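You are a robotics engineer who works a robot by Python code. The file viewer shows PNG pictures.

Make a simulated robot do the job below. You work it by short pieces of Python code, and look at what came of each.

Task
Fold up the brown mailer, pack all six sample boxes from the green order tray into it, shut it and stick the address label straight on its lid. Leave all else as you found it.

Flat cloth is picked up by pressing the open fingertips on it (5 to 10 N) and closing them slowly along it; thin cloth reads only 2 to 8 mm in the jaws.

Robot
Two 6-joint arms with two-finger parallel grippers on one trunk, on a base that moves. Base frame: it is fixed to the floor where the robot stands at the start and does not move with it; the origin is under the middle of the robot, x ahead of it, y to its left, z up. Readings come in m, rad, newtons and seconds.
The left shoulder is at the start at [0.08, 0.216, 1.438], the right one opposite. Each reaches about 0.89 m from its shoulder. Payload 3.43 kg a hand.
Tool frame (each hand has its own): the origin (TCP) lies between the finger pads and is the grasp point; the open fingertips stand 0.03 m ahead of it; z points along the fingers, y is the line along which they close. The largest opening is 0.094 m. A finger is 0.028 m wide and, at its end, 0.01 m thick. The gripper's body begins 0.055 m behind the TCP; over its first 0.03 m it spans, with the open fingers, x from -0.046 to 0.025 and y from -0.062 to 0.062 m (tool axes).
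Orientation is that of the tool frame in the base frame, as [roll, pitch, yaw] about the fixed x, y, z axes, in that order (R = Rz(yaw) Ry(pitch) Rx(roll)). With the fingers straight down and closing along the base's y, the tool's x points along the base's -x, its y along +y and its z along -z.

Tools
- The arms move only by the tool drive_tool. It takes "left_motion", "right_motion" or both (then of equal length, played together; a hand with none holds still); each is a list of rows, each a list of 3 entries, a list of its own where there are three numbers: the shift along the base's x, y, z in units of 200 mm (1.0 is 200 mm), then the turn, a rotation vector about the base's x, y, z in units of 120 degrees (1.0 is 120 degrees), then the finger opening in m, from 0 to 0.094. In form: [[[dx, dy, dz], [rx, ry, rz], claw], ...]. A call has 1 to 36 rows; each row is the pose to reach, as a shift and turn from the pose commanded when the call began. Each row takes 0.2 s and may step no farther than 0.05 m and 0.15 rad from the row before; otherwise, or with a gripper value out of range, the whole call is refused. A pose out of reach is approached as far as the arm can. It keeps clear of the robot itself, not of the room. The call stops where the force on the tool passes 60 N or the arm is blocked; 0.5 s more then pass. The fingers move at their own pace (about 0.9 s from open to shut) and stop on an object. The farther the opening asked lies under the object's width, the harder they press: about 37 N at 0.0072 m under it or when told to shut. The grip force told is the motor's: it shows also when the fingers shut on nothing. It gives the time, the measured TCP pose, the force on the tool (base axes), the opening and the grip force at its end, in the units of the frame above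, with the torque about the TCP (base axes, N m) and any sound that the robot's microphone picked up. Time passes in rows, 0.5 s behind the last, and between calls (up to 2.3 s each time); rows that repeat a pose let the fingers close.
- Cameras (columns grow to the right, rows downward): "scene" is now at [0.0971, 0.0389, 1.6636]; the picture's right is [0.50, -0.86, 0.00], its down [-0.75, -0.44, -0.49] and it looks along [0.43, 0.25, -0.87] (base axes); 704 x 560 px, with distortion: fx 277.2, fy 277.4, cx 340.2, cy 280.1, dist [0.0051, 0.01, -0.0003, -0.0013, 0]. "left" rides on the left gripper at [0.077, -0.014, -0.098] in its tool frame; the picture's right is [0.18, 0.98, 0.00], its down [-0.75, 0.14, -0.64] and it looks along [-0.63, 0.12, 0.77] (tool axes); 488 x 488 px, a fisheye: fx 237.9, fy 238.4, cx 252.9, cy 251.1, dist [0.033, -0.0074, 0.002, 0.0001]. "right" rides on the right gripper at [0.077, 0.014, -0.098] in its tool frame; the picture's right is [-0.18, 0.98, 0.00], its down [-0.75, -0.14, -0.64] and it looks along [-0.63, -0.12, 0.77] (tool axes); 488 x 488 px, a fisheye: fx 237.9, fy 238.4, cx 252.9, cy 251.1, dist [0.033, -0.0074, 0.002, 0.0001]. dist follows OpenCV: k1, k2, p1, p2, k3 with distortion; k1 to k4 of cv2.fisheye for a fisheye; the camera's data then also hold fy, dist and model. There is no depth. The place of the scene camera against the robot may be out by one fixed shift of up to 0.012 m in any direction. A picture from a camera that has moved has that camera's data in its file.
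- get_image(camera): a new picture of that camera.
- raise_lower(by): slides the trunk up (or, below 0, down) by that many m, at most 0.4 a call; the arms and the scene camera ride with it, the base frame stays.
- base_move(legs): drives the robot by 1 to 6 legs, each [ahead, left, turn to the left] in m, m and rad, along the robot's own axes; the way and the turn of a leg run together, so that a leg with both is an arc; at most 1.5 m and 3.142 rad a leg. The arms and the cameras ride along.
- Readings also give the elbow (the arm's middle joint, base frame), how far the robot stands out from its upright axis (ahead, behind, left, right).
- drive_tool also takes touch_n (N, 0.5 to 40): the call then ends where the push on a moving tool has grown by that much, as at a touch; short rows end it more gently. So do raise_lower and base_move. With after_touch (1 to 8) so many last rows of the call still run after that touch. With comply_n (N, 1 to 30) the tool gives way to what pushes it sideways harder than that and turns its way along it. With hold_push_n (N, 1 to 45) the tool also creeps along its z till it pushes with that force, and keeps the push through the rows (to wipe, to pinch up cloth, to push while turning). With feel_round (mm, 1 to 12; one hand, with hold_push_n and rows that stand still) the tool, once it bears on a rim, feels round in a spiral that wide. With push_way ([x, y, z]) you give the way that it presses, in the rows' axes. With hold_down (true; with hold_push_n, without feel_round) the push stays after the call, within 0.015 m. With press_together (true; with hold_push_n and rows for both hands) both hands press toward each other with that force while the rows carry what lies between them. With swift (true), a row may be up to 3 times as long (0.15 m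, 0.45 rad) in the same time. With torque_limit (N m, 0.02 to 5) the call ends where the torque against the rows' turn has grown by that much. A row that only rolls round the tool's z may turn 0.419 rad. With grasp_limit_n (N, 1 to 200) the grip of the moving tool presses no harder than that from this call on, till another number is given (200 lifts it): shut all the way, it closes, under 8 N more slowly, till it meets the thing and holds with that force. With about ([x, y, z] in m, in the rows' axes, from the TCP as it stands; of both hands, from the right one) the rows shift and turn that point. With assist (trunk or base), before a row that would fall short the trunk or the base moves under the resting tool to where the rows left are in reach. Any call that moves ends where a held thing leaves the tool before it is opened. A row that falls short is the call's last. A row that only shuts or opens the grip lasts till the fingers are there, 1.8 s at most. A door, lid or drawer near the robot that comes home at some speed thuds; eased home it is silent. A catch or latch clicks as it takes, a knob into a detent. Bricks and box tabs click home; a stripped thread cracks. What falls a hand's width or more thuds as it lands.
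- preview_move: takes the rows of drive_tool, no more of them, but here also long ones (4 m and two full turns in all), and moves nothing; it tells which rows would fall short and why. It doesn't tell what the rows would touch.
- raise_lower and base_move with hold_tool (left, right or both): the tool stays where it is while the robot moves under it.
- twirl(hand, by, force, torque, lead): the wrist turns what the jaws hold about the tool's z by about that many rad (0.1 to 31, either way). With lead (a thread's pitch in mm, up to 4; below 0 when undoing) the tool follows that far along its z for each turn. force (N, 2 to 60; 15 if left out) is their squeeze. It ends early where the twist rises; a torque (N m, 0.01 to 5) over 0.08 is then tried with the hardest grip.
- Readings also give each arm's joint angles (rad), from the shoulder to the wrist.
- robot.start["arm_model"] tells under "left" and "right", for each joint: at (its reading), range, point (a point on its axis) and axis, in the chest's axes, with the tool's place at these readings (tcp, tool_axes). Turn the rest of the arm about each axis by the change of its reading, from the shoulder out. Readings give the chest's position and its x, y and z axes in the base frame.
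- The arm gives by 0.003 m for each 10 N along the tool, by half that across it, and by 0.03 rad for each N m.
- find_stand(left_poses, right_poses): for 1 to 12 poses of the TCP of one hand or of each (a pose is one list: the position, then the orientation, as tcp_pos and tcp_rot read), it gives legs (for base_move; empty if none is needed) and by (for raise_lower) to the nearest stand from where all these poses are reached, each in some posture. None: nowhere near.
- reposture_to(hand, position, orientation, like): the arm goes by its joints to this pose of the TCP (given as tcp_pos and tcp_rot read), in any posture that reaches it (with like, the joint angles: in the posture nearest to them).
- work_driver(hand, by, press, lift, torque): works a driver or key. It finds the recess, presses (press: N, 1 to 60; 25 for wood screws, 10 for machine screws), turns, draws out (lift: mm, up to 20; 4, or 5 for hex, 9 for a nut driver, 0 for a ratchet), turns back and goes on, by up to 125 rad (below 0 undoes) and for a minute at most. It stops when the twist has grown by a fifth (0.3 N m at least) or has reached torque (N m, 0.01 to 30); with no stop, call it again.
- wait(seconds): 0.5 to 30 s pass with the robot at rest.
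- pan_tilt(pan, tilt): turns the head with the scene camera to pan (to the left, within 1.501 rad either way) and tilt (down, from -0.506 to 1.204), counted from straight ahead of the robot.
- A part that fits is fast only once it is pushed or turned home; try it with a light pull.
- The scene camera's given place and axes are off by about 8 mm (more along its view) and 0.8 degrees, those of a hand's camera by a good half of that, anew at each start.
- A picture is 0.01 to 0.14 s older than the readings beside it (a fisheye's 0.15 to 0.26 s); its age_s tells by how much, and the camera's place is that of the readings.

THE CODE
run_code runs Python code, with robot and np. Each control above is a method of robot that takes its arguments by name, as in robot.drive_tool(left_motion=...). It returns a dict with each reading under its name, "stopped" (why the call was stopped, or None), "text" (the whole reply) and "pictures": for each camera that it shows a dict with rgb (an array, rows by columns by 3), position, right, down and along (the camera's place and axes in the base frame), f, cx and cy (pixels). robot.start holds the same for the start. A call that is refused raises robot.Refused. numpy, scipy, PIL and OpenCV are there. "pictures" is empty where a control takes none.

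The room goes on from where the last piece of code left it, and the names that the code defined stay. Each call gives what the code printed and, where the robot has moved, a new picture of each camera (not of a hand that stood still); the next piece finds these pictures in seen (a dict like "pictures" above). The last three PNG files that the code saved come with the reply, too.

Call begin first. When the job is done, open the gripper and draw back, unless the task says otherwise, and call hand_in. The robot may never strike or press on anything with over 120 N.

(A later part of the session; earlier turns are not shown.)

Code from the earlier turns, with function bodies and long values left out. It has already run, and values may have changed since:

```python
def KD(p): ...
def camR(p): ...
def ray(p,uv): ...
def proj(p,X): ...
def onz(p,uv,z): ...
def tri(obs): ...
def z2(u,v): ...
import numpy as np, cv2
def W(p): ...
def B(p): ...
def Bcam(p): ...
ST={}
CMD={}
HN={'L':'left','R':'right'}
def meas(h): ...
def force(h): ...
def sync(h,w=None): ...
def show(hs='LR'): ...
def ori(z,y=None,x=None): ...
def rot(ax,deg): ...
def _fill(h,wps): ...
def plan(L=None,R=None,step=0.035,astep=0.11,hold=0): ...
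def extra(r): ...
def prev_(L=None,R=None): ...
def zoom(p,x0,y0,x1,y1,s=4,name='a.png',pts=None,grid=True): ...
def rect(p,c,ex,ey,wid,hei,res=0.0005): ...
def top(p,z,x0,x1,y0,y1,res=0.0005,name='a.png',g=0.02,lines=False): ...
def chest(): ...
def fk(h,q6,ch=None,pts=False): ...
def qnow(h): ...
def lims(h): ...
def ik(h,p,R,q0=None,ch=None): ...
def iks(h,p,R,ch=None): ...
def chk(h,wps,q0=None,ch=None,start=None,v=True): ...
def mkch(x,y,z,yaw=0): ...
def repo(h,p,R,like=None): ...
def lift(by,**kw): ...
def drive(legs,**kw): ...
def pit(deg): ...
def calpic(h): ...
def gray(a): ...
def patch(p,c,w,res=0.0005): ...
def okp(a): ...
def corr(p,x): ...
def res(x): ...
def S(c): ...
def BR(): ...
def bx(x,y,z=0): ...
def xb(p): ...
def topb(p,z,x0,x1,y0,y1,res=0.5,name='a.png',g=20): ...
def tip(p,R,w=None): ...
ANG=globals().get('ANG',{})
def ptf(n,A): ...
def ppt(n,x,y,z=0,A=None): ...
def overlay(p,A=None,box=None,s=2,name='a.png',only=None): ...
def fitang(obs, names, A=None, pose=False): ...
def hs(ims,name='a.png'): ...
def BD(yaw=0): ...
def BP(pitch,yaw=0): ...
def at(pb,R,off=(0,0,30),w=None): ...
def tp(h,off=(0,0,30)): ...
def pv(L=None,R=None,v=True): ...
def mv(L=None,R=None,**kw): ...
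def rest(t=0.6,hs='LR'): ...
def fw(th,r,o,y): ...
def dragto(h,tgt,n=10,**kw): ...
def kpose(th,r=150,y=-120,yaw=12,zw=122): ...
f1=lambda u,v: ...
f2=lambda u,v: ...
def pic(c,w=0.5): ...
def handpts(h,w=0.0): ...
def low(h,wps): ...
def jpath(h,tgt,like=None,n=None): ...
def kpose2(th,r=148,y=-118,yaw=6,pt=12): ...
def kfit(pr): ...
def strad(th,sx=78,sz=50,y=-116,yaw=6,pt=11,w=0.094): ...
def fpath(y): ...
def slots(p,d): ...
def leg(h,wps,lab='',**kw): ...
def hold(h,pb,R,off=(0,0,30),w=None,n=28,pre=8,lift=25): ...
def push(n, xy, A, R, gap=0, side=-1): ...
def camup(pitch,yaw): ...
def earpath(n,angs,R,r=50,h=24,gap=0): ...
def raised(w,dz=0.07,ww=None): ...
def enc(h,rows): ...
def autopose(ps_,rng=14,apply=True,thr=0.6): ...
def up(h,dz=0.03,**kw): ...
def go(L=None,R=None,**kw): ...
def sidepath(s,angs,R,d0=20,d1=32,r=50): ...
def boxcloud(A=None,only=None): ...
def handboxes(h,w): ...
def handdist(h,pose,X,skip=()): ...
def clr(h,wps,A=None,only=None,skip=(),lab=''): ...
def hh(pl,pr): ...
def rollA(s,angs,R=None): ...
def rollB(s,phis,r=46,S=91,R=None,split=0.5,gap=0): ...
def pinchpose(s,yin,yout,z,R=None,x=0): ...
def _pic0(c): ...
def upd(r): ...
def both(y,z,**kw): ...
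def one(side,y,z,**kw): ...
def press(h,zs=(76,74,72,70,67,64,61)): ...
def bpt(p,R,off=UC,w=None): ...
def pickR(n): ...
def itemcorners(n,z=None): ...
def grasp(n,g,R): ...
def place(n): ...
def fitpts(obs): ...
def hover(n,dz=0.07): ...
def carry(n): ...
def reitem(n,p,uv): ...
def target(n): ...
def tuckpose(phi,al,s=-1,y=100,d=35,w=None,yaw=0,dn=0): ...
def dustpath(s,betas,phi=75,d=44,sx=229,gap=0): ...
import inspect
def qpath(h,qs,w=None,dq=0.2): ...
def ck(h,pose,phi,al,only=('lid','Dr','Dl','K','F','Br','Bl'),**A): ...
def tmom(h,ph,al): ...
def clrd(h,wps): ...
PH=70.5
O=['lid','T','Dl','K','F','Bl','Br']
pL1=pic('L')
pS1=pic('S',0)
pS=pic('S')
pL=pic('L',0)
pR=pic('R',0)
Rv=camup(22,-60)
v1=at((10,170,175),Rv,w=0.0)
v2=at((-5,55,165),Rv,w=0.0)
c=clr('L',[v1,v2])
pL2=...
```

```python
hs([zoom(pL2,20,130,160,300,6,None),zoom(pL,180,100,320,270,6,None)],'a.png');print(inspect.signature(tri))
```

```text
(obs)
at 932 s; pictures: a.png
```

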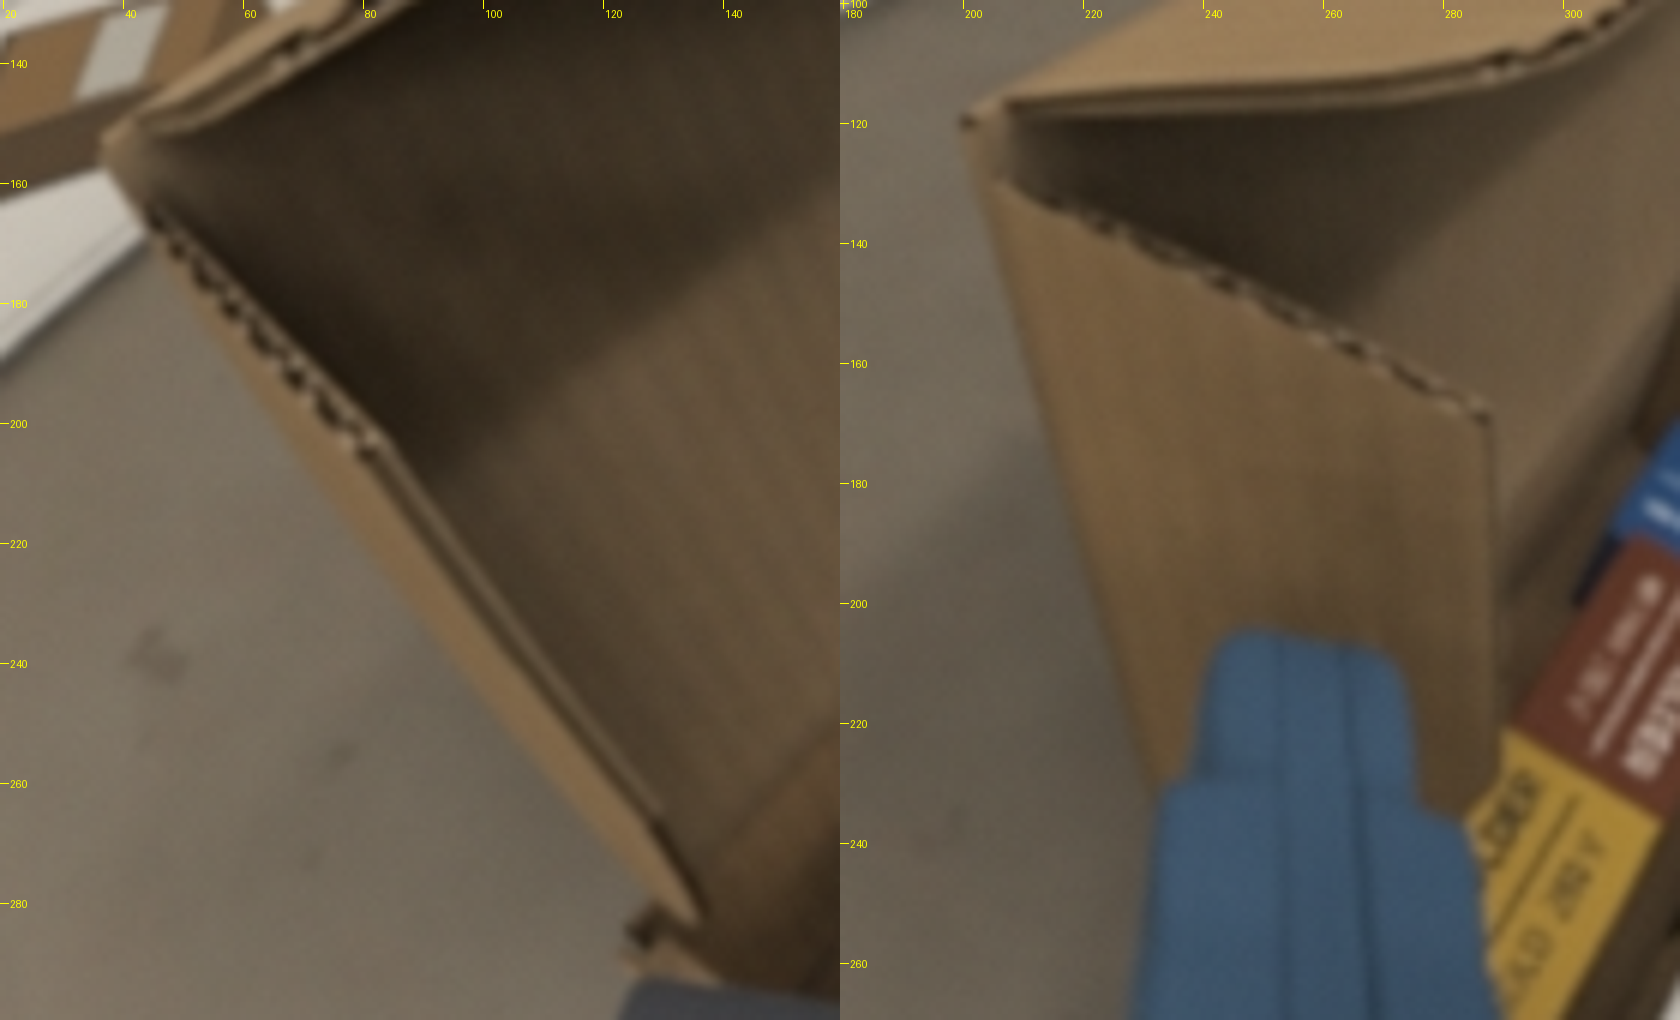

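```python
def T3(*obs):
    r=tri(list(obs));r=r[0] if isinstance(r,tuple) else r
    return xb(r).round(1)
print('lid corner',T3((pL2,(37,154)),(pL,(201,120))),'model',ppt('lid',286,127.5))
print('flap root top',T3((pL2,(44.5,165)),(pL,(206,130))),'model',ppt('Dl',278,127.5))
print('flap top outer',T3((pL2,(82,204)),(pL,(287.5,168.5))),'model',ppt('Dl',258,187))
print('flap low outer',T3((pL2,(129,267)),(pL,(289.5,228))),'model',ppt('Dl',204,187))
```

```text
lid corner [125.7 122.8 208.1] model [124.7403 127.5    204.6422]
flap root top [121.7 122.3 200.6] model [122.0698 127.5    197.1011]
flap top outer [ 62.4 123.1 202.3] model [ 59.5199 122.3142 198.0342]
flap low outer [ 44.6 123.4 153. ] model [ 41.4944 122.3142 147.1315]
at 932 s; pictures: none, as the robot has not moved
```

```python
ANG.update(Dl=90)
dps=dustpath(1,[80,100,110,120,130,140,148],phi=PH)
clr('L',[v1,dps[0]])
go(L=[v1,dps[0]],quiet=True)
leg('L',dps[1:],'148',step=0.007)
leg('L',dustpath(1,[135,120,100,80],phi=PH),'80',step=0.01)
pL=pic('L')
go(L=[v1,v2],hold=2,quiet=True)
pL2=pic('L')
hs([zoom(pL2,20,130,160,300,6,None),zoom(pL,180,100,320,270,6,None)],'a.png')
```

```text
clr  L 10.3 tip+ Dl row 18 / 19 | over bench minz 152
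148 F [-0.5  1.8  1.8] err [-0.1  2.  -0.1] other F [ 0.3 -3.   0. ]
80 F [-0.1 -0.6  1. ] err [-0.8 -0.1 -0.2] other F [ 0.1 -0.4 -0.6]
at 941 s; pictures: scene, a.png
```

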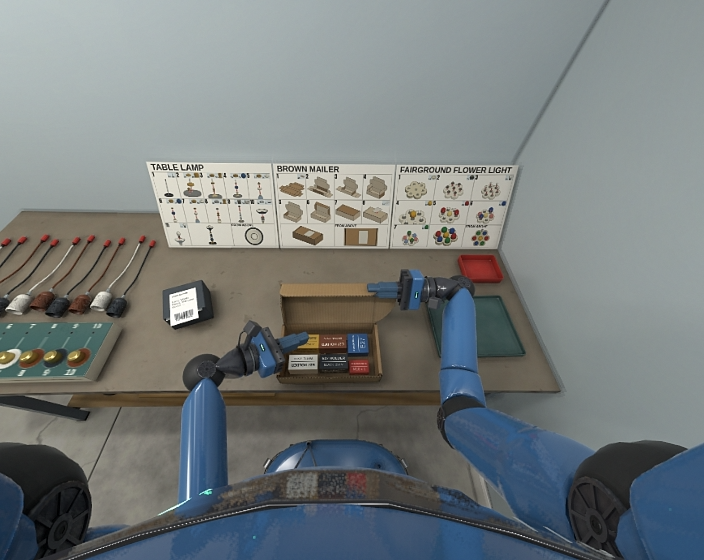

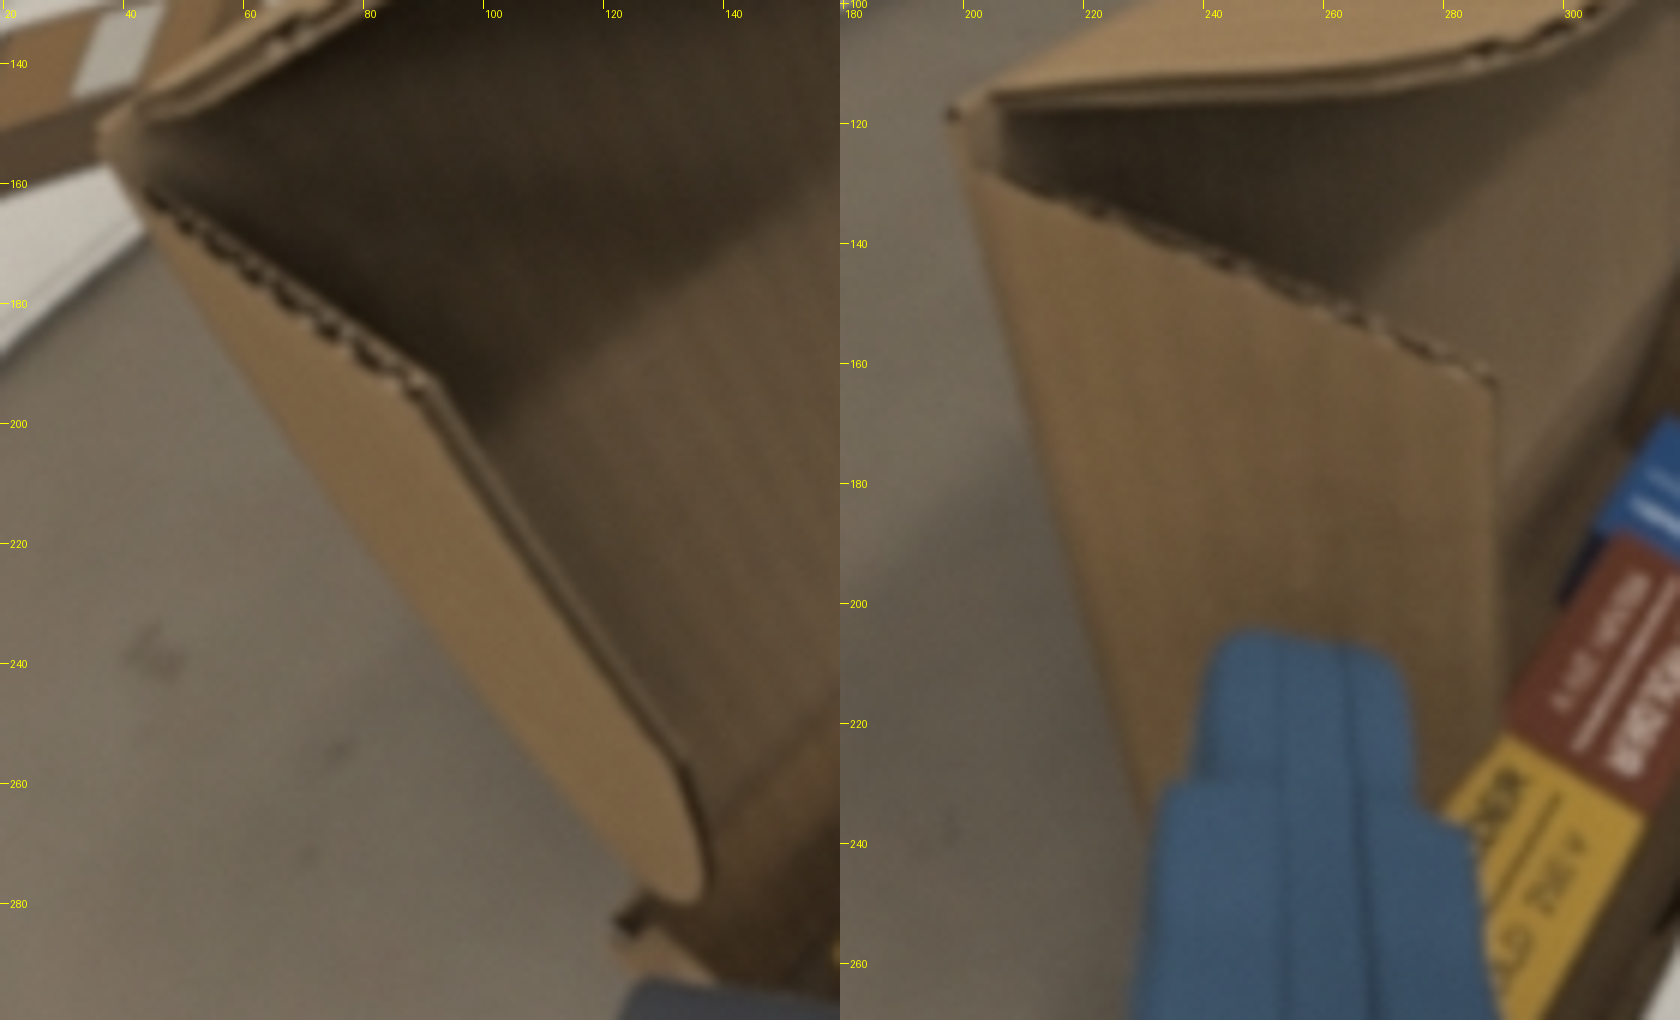

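```python
print('flap root top',T3((pL2,(44,163)),(pL,(204,128.5))),'top outer',T3((pL2,(90.5,194.5)),(pL,(288,163.5))),'low outer',T3((pL2,(133,257)),(pL,(290,222))))
ANG.update(Dl=96)
def hingept(ph): return bx(*ppt('lid',286,0,0,dict(ANG,lid=ph-ANG['K'])))
p0,R0=meas('R');Hh=p0+R0@np.array([-0.035,0,0]);axh=R0[:,2]
print('hinge',xb(Hh),'flap abs',np.degrees(np.arctan2(R0[2,0],R0[0,0])))
pc0,Rc0,_=CMD['R']
def rollR(da,dz=0):
    Q=rot(axh,-da);return (Hh+Q@(p0-Hh)+[0,0,dz],Q@R0,0.0)
def mom(h,H,ax,t=1.2):
    upd(robot.wait(seconds=t));p,R=meas(h);F=force(h);T=B(ST['r'][HN[h]+'_ft_torque']);return round(float((T+np.cross(p-H,F))@ax),3),F.round(1)
print(np.degrees(np.arctan2(rollR(-10)[1][2,0],rollR(-10)[1][0,0])))
go(L=[at((-20,90,190),Rv,w=0.0)],quiet=True)
print(0,mom('R',Hh,axh))
for da in(-15,-30,-42):
    go(R=[rollR(da+5,-0.001),rollR(da,-0.001)],astep=0.07,quiet=True);print(da,mom('R',Hh,axh))
```

```text
flap root top [124.3 122.6 199.9] top outer [ 65.5 117.2 199.7] low outer [ 47.8 117.7 151.3]
hinge [ 122.8729 -132.2016  205.4288] flap abs 154.67330819538563
144.67262325970538
0 (-0.004, array([-0.1, -0.4, -0.9]))
-15 (-0.071, array([1.6, 1.1, 2.3]))
-30 (-0.097, array([-0.4, -0. , -1.3]))
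-42 (-0.067, array([ 1.2,  0.7, -1.4]))
at 951 s; pictures: scene, right, left
```

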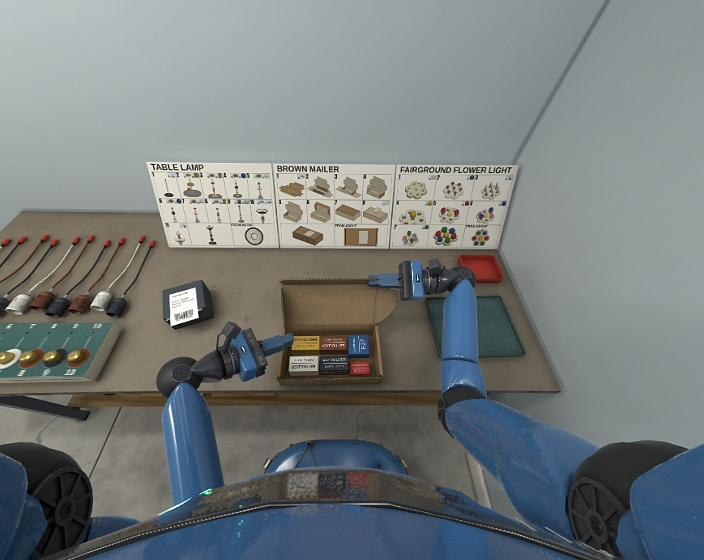

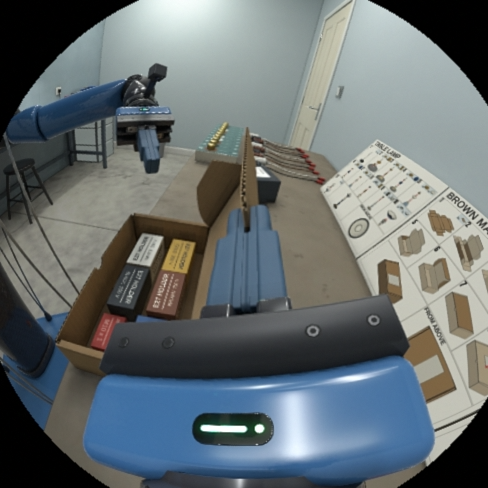

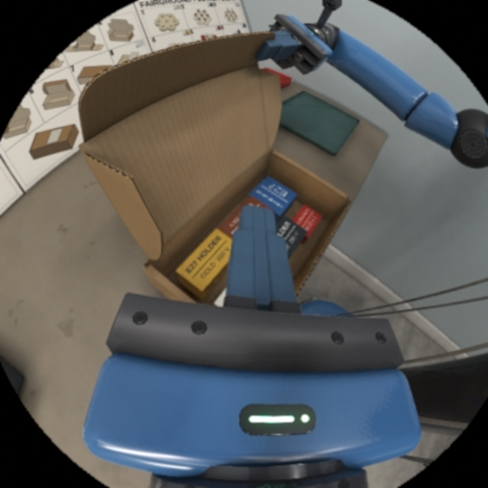

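```python
go(R=[rollR(a,-0.001) for a in(-30,-15,0,8,16)],astep=0.07,quiet=True);print(16,mom('R',Hh,axh))
go(R=[rollR(a,-0.0005) for a in(8,4)],astep=0.07,quiet=True);print(4,mom('R',Hh,axh))
go(R=[rollR(a) for a in(-8,-18)],astep=0.07,quiet=True);print(-18,mom('R',Hh,axh))
ANG.update(T=66)
pS=pic('S');pL=pic('L',0);pR=pic('R',0)
O=['lid','T','Dl','Dr','K','F','Bl','Br']
hs([overlay(pL,None,(60,0,380,320),2.7,None,only=O),overlay(pR,None,(0,80,320,400),2.7,None,only=O)],'a.png')
for yaw in(45,60,75):
  for y in(-30,-50):
    t=tuckpose(PH,66,s=1,y=y,d=38,yaw=yaw,w=0.03)
    print(yaw,y,t[0].round(3),t[1][:,2].round(2),t[1][:,0].round(2),[q.round(2).tolist() for q in iks('L',t[0],t[1])],hh(t,CMD['R']))
```

```text
16 (0.164, array([ 0.1, -1.5,  3.7]))
4 (0.134, array([ 0.3, -0. ,  2. ]))
-18 (-0.02, array([-0.5,  0.1, -1.5]))
45 -30 [ 0.627 -0.075  1.005] [ 0.54 -0.69 -0.49] [-0.48 -0.73  0.49] [[-0.21, -0.07, 2.17, -2.5, 1.23, -1.61], [-0.21, -0.07, 2.17, 0.64, -1.23, 1.53]] (61.4, 'tip+')
45 -50 [ 0.628 -0.095  1.005] [ 0.54 -0.69 -0.49] [-0.48 -0.73  0.49] [[-0.27, -0.06, 2.15, -2.55, 1.2, -1.56], [-0.27, -0.06, 2.16, 0.59, -1.2, 1.58]] (41.5, 'tip+')
60 -30 [ 0.624 -0.081  1.009] [ 0.65 -0.47 -0.6 ] [-0.33 -0.88  0.34] [[-0.39, -0.07, 2.25, 0.2, -1.27, 1.81]] (59.3, 'tip+')
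60 -50 [ 0.625 -0.101  1.009] [ 0.65 -0.47 -0.6 ] [-0.33 -0.88  0.34] [[-0.45, -0.04, 2.23, 0.15, -1.26, 1.86]] (39.4, 'tip+')
75 -30 [ 0.622 -0.088  1.011] [ 0.71 -0.23 -0.66] [-0.15 -0.97  0.18] [[-0.58, -0.0, 2.24, -0.2, -1.42, 2.02]] (57.9, 'tip+')
75 -50 [ 0.623 -0.108  1.011] [ 0.71 -0.23 -0.66] [-0.15 -0.97  0.18] [[-0.63, 0.03, 2.21, -0.24, -1.42, 2.06]] (38.0, 'tip+')
at 961 s; pictures: scene, right, a.png
```

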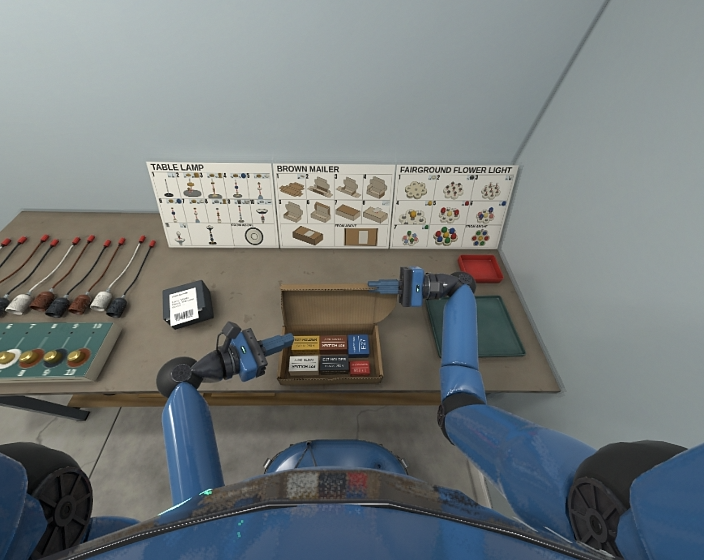

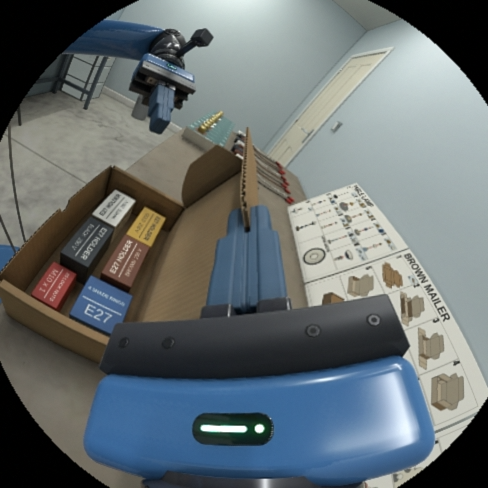

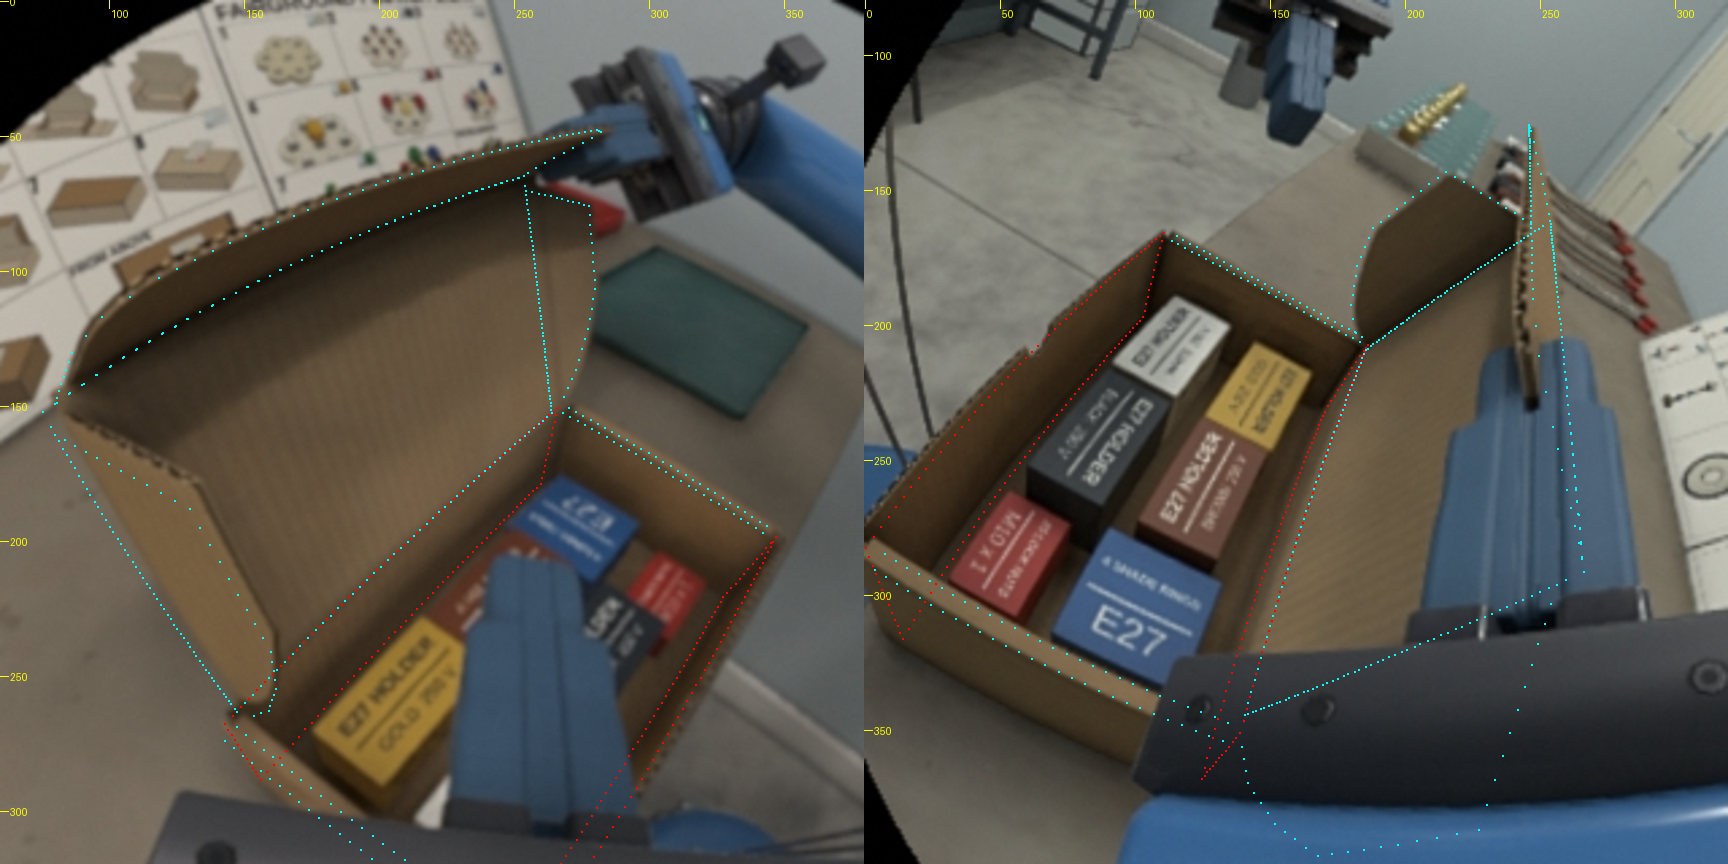

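```python
fitpts([(pL,(73,-140,70),(270,149.6)),(pL,(-75,-140,70),(349.6,199)),(pL,(74,140,70),(144.4,265.5)),(pR,(-75,140,70),(112.6,166.3)),(pR,(73,131,70),(184.4,207.8))])
# lid angle from the held flap
p0,R0=meas('R');Hh=p0+R0@np.array([-0.035,0,0]);hb=xb(Hh);hl=ppt('lid',141,0);PH=np.degrees(np.arctan2(hb[2]-hl[2],hb[0]-hl[0]));AL=np.degrees(np.arctan2(R0[2,0],R0[0,0]))-PH
print(hb,hl,PH,AL,np.hypot(hb[2]-hl[2],hb[0]-hl[0]));ANG.update(lid=PH-ANG['K'],T=AL)
tl=tuckpose(PH,AL,s=1,y=-35,d=33,yaw=60,w=0.03);tl0=(tl[0]-tl[1][:,2]*0.06,tl[1],0.03)
wl=[at((-50,90,230),Rv,w=0.03)];sv=CMD['L']
q1,e=ik('L',tl0[0],tl0[1],[-0.39,-0.07,2.25,0.2,-1.27,1.81]);print(q1,e,qnow('L'))
wl=qpath('L',[q1],0.03)[:-1]+[tl0];c=clr('L',wl);chk('L',wl+[tl]);print(min(hh(w,CMD['R'])[0] for w in wl+[tl]))
if c>10 and e<1e-3 and pv(L=wl+[tl]):
    go(L=wl,hold=2);pL=pic('L');overlay(pL,s=2,only=O)
```

```text
BOX [ 0.5438 -0.0731  1.1117] shift [-1.6 -3.9 -1.2] res [ 3.5 -0.3 -0.6 -3.  -1.   1.8  1.2 -0.4  0.   0.5]
[ 127.0207 -125.5762  204.164 ] [76.3383  0.     67.9592] 69.58953317854525 67.03328503231614 145.32876778654
[-0.36   -0.1176  2.4182  0.2382 -1.3928  1.7918] 1.0967576317942518e-09 [ 0.38  -0.421  2.232  1.155 -1.501  1.861]
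  clr  L 4.7 tip- T row 16 / 21 | over bench minz 169
L maxerr 0.0000 at 6 / 12 qmin [-0.41 -0.4   2.22  0.21 -1.49  1.79] qmax [ 0.31 -0.05  2.42  1.07 -1.26  1.86] end [-0.41 -0.05  2.22  0.21 -1.26  1.8 ] elbow minz 0.978 maxdq 0.1
48.6
at 961 s; pictures: none, as the robot has not moved
```

```python
tl00=(tl[0]-tl[1][:,2]*0.085,tl[1],0.03)
q1,e=ik('L',tl00[0],tl00[1],[-0.39,-0.07,2.25,0.2,-1.27,1.81]);print(q1,e)
wl=qpath('L',[q1],0.03)[:-1]+[tl00,tl0];c=clr('L',wl);chk('L',wl+[tl])
if c>10 and e<1e-3 and pv(L=wl+[tl]):
    go(L=wl,hold=2);pL=pic('L');overlay(pL,s=2,only=O)
```

```text
[-0.3354 -0.1401  2.4979  0.2556 -1.4527  1.7885] 2.6955175653607693e-07
  clr  L 19.4 tip- T row 15 / 24 | over bench minz 173
L maxerr 0.0000 at 5 / 13 qmin [-0.41 -0.4   2.22  0.21 -1.5   1.79] qmax [ 0.32 -0.05  2.5   1.07 -1.26  1.85] end [-0.41 -0.05  2.22  0.21 -1.26  1.8 ] elbow minz 0.978 maxdq 0.1
  preview: every row is in reach
t 963.8 stopped: None 
  L p [ 0.5904 -0.0639  1.0369] z [ 0.64 -0.49 -0.59] y [-0.69 -0.02 -0.73] F [ 0.7 -1.  -0.3] T [0.03 0.03 0.  ] w 0.0301 g 0.1 err [ 0.6 -1.8 -3.2] q [-0.36 -0.12  2.41  0.23 -1.38  1.8 ]
at 964 s; pictures: scene, left, a.png
```

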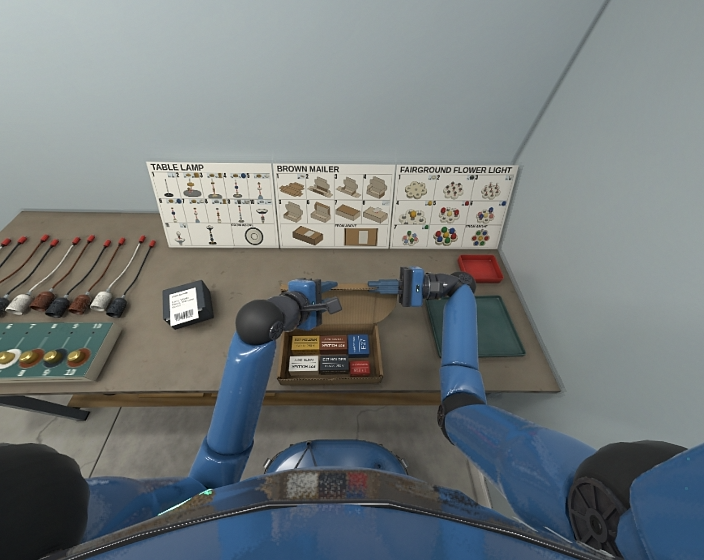

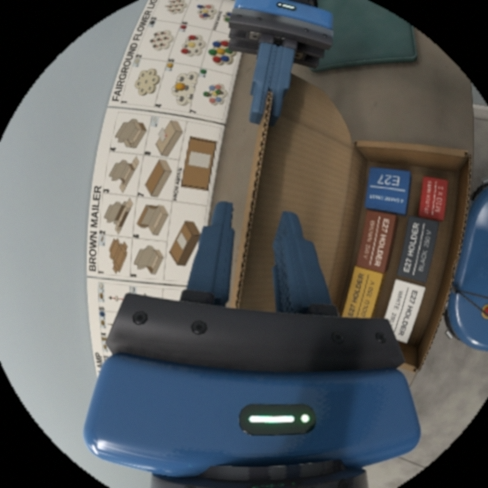

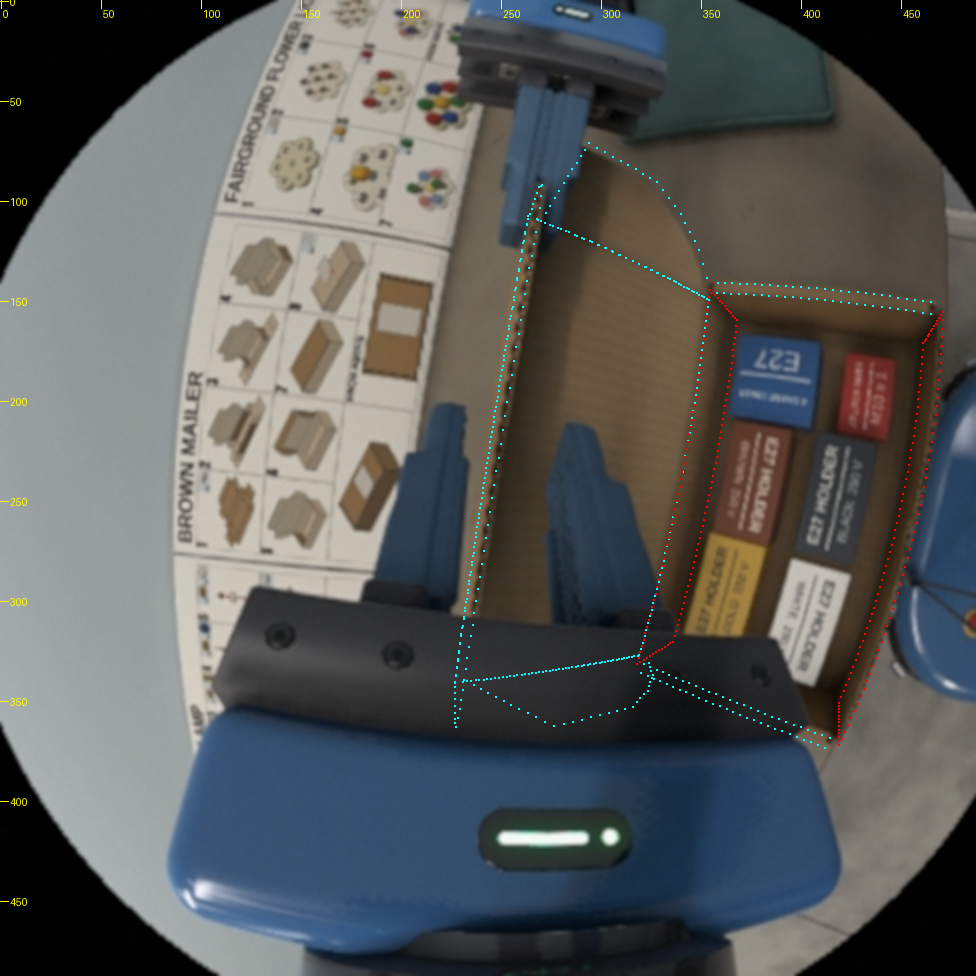

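```python
go(L=[tl],step=0.015,hold=2,quiet=True)
go(L=[(None,None,0.0)],hold=5)
go(R=[(None,None,0.025)],hold=3,quiet=True)
go(R=[(CMD['R'][0]-CMD['R'][1][:,2]*0.065+CMD['R'][1][:,0]*0.015,)],step=0.02,hold=1,quiet=True)
go(R=[(None,None,0.0)],hold=1)
d0=dustpath(-1,[-15],phi=PH,gap=15)[0];d0=(d0[0],d0[1],0.0);dp=dustpath(-1,range(0,151,10),phi=PH)
for q in iks('R',d0[0],d0[1]): print(q.round(2));chk('R',dp,q,start=d0)
print([hh(CMD['L'],(w[0],w[1],0))[0] for w in dp])
pL=pic('L');pR=pic('R',0);hs([overlay(pL,s=1.8,name=None,only=O),overlay(pR,s=1.8,name=None,only=O)])
```

```text
t 967.8 stopped: None 
  L p [ 0.6289 -0.093   1.0039] z [ 0.64 -0.48 -0.6 ] y [-0.69 -0.01 -0.73] F [ 2.  -0.1  3.6] T [ 0.   -0.04  0.08] w 0.0065 g 36.7 err [ 0.7 -1.6 -0.5] q [-0.41 -0.04  2.21  0.19 -1.25  1.8 ]
t 971.6 stopped: None 
  R p [ 0.6374 -0.2618  0.9981] z [-0.02  1.    0.  ] y [0.68 0.01 0.73] F [-0.2  0.5 -0.4] T [-0.01 -0.01 -0.03] w 0.0002 g 29.3 err [-0.6 -0.1 -1.4] q [ 0.37  0.27  1.41  1.62 -1.96  0.87]
[ 0.32  0.34  1.26 -1.96  1.79 -1.63]
R maxerr 0.0000 at 15 / 16 qmin [ 0.14 -0.22  1.37 -2.07  1.23 -1.59] qmax [ 0.39  0.28  2.01 -1.93  1.84 -1.18] end [ 0.14 -0.19  1.97 -2.07  1.23 -1.18] elbow minz 0.978 maxdq 0.08
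[ 0.32  0.34  1.26  1.18 -1.79  1.51]
R maxerr 0.0000 at 15 / 16 qmin [ 0.14 -0.22  1.37  1.07 -1.84  1.55] qmax [ 0.39  0.28  2.01  1.21 -1.23  1.96] end [ 0.14 -0.19  1.97  1.07 -1.23  1.96] elbow minz 0.978 maxdq 0.08
[136.5, 135.8, 134.3, 131.8, 128.4, 124.1, 118.8, 112.7, 105.8, 98.3, 90.6, 82.8, 75.5, 69.7, 66.2, 63.6]
at 972 s; pictures: scene, right, left, a.png
```

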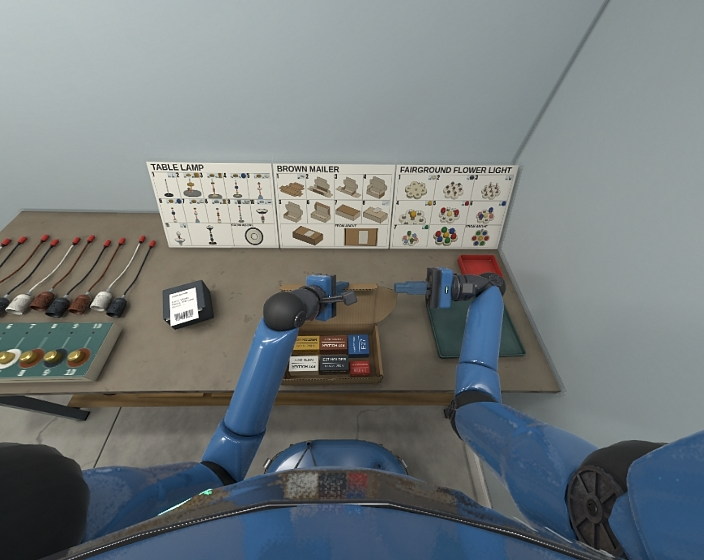

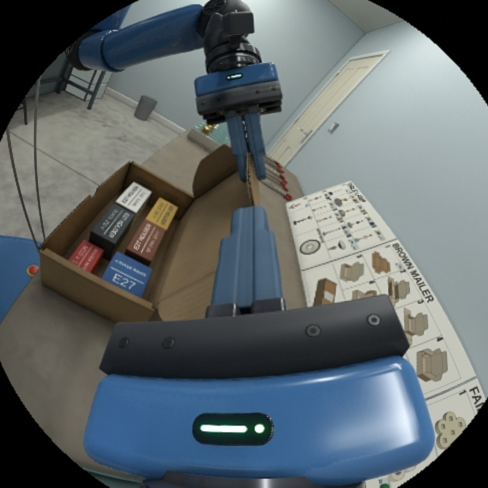

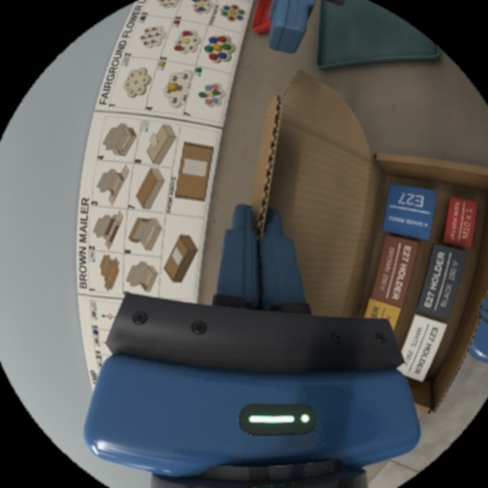

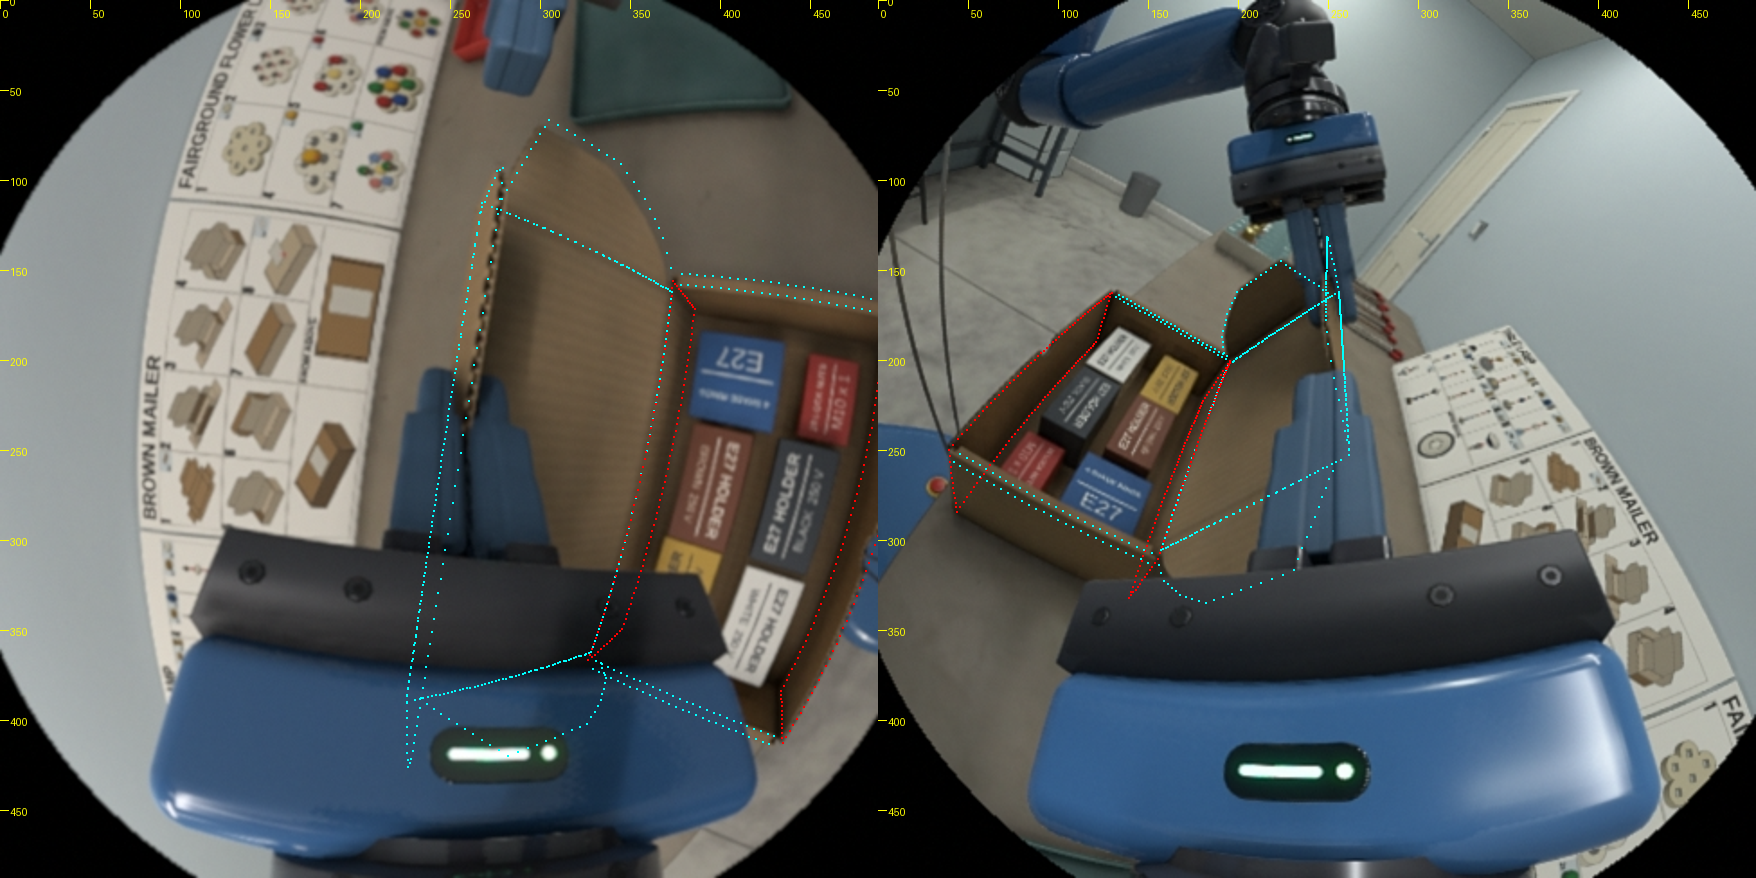

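```python
show()
dA=(d0[0]+np.array([0.01,-0.03,0.04]),d0[1],0.0)
qA,e=ik('R',dA[0],dA[1],[0.32,0.34,1.26,1.18,-1.79,1.51]);print(qA.round(2),e)
wr=qpath('R',[qA],0.0)[:-1]+[dA,d0];c=clr('R',wr);chk('R',wr)
if c>8 and pv(R=wr):
    go(R=wr,hold=2)
    leg('R',dustpath(-1,[0,10,20,30],phi=PH),'30',step=0.006)
    leg('R',dustpath(-1,[40,50,60],phi=PH),'60',step=0.006)
    ANG.update(Dr=55)
    pS=pic('S');pL=pic('L',0);pR=pic('R',0);hs([overlay(pL,s=1.8,name=None,only=O),overlay(pR,s=1.8,name=None,only=O)])
```

```text
t 972.1 stopped: None 
  L p [ 0.6283 -0.093   1.0036] z [ 0.64 -0.48 -0.6 ] y [-0.68 -0.01 -0.73] F [0.4 1.  2.5] T [-0.02 -0.08  0.05] w 0.0065 g 37.0 err [ 0.2 -1.6 -0.8] q [-0.41 -0.05  2.21  0.19 -1.25  1.8 ]
  R p [ 0.6374 -0.2618  0.9981] z [-0.02  1.    0.  ] y [0.68 0.01 0.73] F [-0.6 -0.7 -0.5] T [-0.01  0.02  0.01] w 0.0002 g 29.3 err [-0.6 -0.1 -1.4] q [ 0.37  0.27  1.41  1.62 -1.96  0.87]
[ 0.37  0.39  1.3   1.21 -1.88  1.59] 1.6149067533825855e-08
  clr  R 8.0 tip- Dr row 8 / 22 | over bench minz 124
R maxerr 0.0000 at 1 / 10 qmin [ 0.32  0.28  1.26  1.18 -1.94  0.96] qmax [ 0.37  0.39  1.4   1.57 -1.79  1.59] end [ 0.32  0.34  1.26  1.18 -1.79  1.51] elbow minz 1.004 maxdq 0.09
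  preview: every row is in reach
t 975.4 stopped: None 
  R p [ 0.6862 -0.2633  0.9087] z [ 0.08  0.92 -0.38] y [ 1.   -0.09 -0.01] F [ 0.1  0.2 -0.5] T [-0.01 -0.01  0.  ] w 0.0002 g 29.2 err [-0.3 -2.2  0.1] q [ 0.32  0.34  1.26  1.18 -1.8   1.52]
30 F [ 2.6  0.3 -2.2] err [ 0.3  0.1 -0.1] other F [-2.4 -0.   1. ]
60 F [ 2.2 -0.4 -1.3] err [ 0.9 -0.2  0.2] other F [-3.2 -0.  -0.3]
at 981 s; pictures: scene, right, a.png
```

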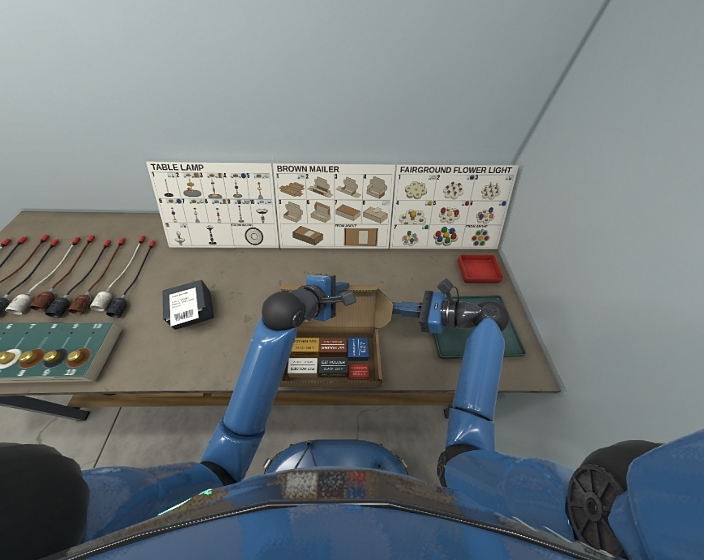

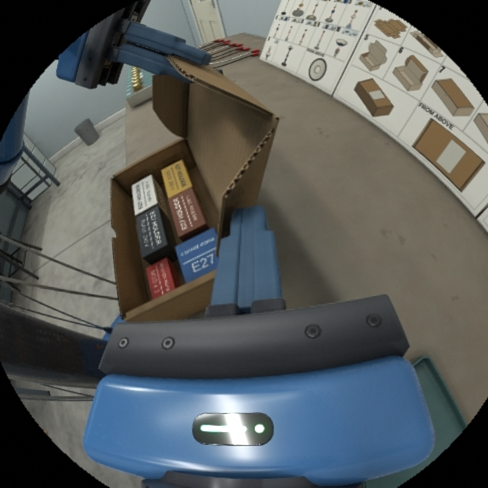

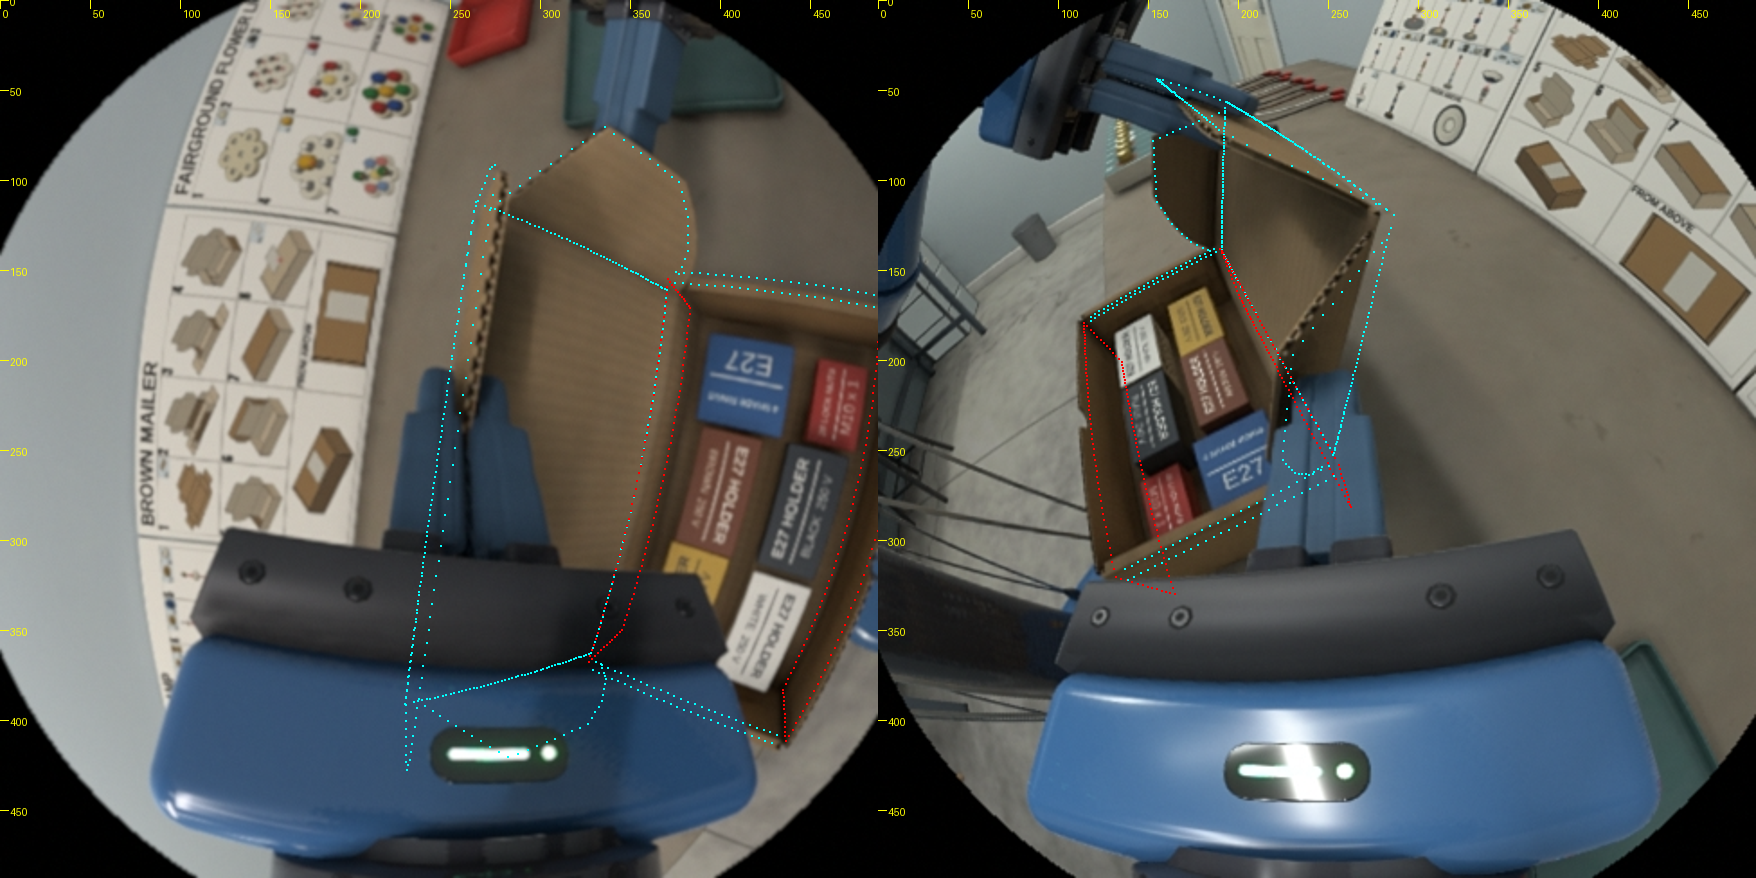

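```python
leg('R',dustpath(-1,[70,80,90,100,110],phi=PH,d=42),'110',step=0.007)
leg('R',dustpath(-1,[120,130,140],phi=PH),'140',step=0.006)
pR1=pic('R')
leg('R',dustpath(-1,[130,120,100,80],phi=PH),'80',step=0.01)
ANG.update(Dr=92)
pRa=pic('R');pL=pic('L',0)
Rv2=camup(22,60);u1=at((10,-175,175),Rv2,w=0.0);u2=at((-5,-85,165),Rv2,w=0.0)
print(hh(CMD['L'],u1),hh(CMD['L'],u2),hh(CMD['L'],at((-5,-60,165),Rv2,w=0.0)));clr('R',[u1,u2])
hs([overlay(pR1,dict(ANG,Dr=135),(80,20,380,340),2.8,None,only=O),overlay(pRa,None,(80,20,380,340),2.8,None,only=O)],'a.png')
```

```text
110 F [ 0.2 -2.5 -1.4] err [-0.1 -1.9  0.9] other F [-0.5  1.6  0.2]
140 F [-0.6 -3.2  0.3] err [-0.6 -1.8 -0.3] other F [0.3 4.8 0.1]
80 F [ 0.6 -0.7 -0.5] err [-1.2 -1.4  1.4] other F [1.  0.6 0.4]
(150.4, 'tip+') (86.4, 'cam') (65.1, 'cam')
  clr  R 16.2 tip- Dr row 0 / 17 | over bench minz 152
at 988 s; pictures: scene, right, a.png
```

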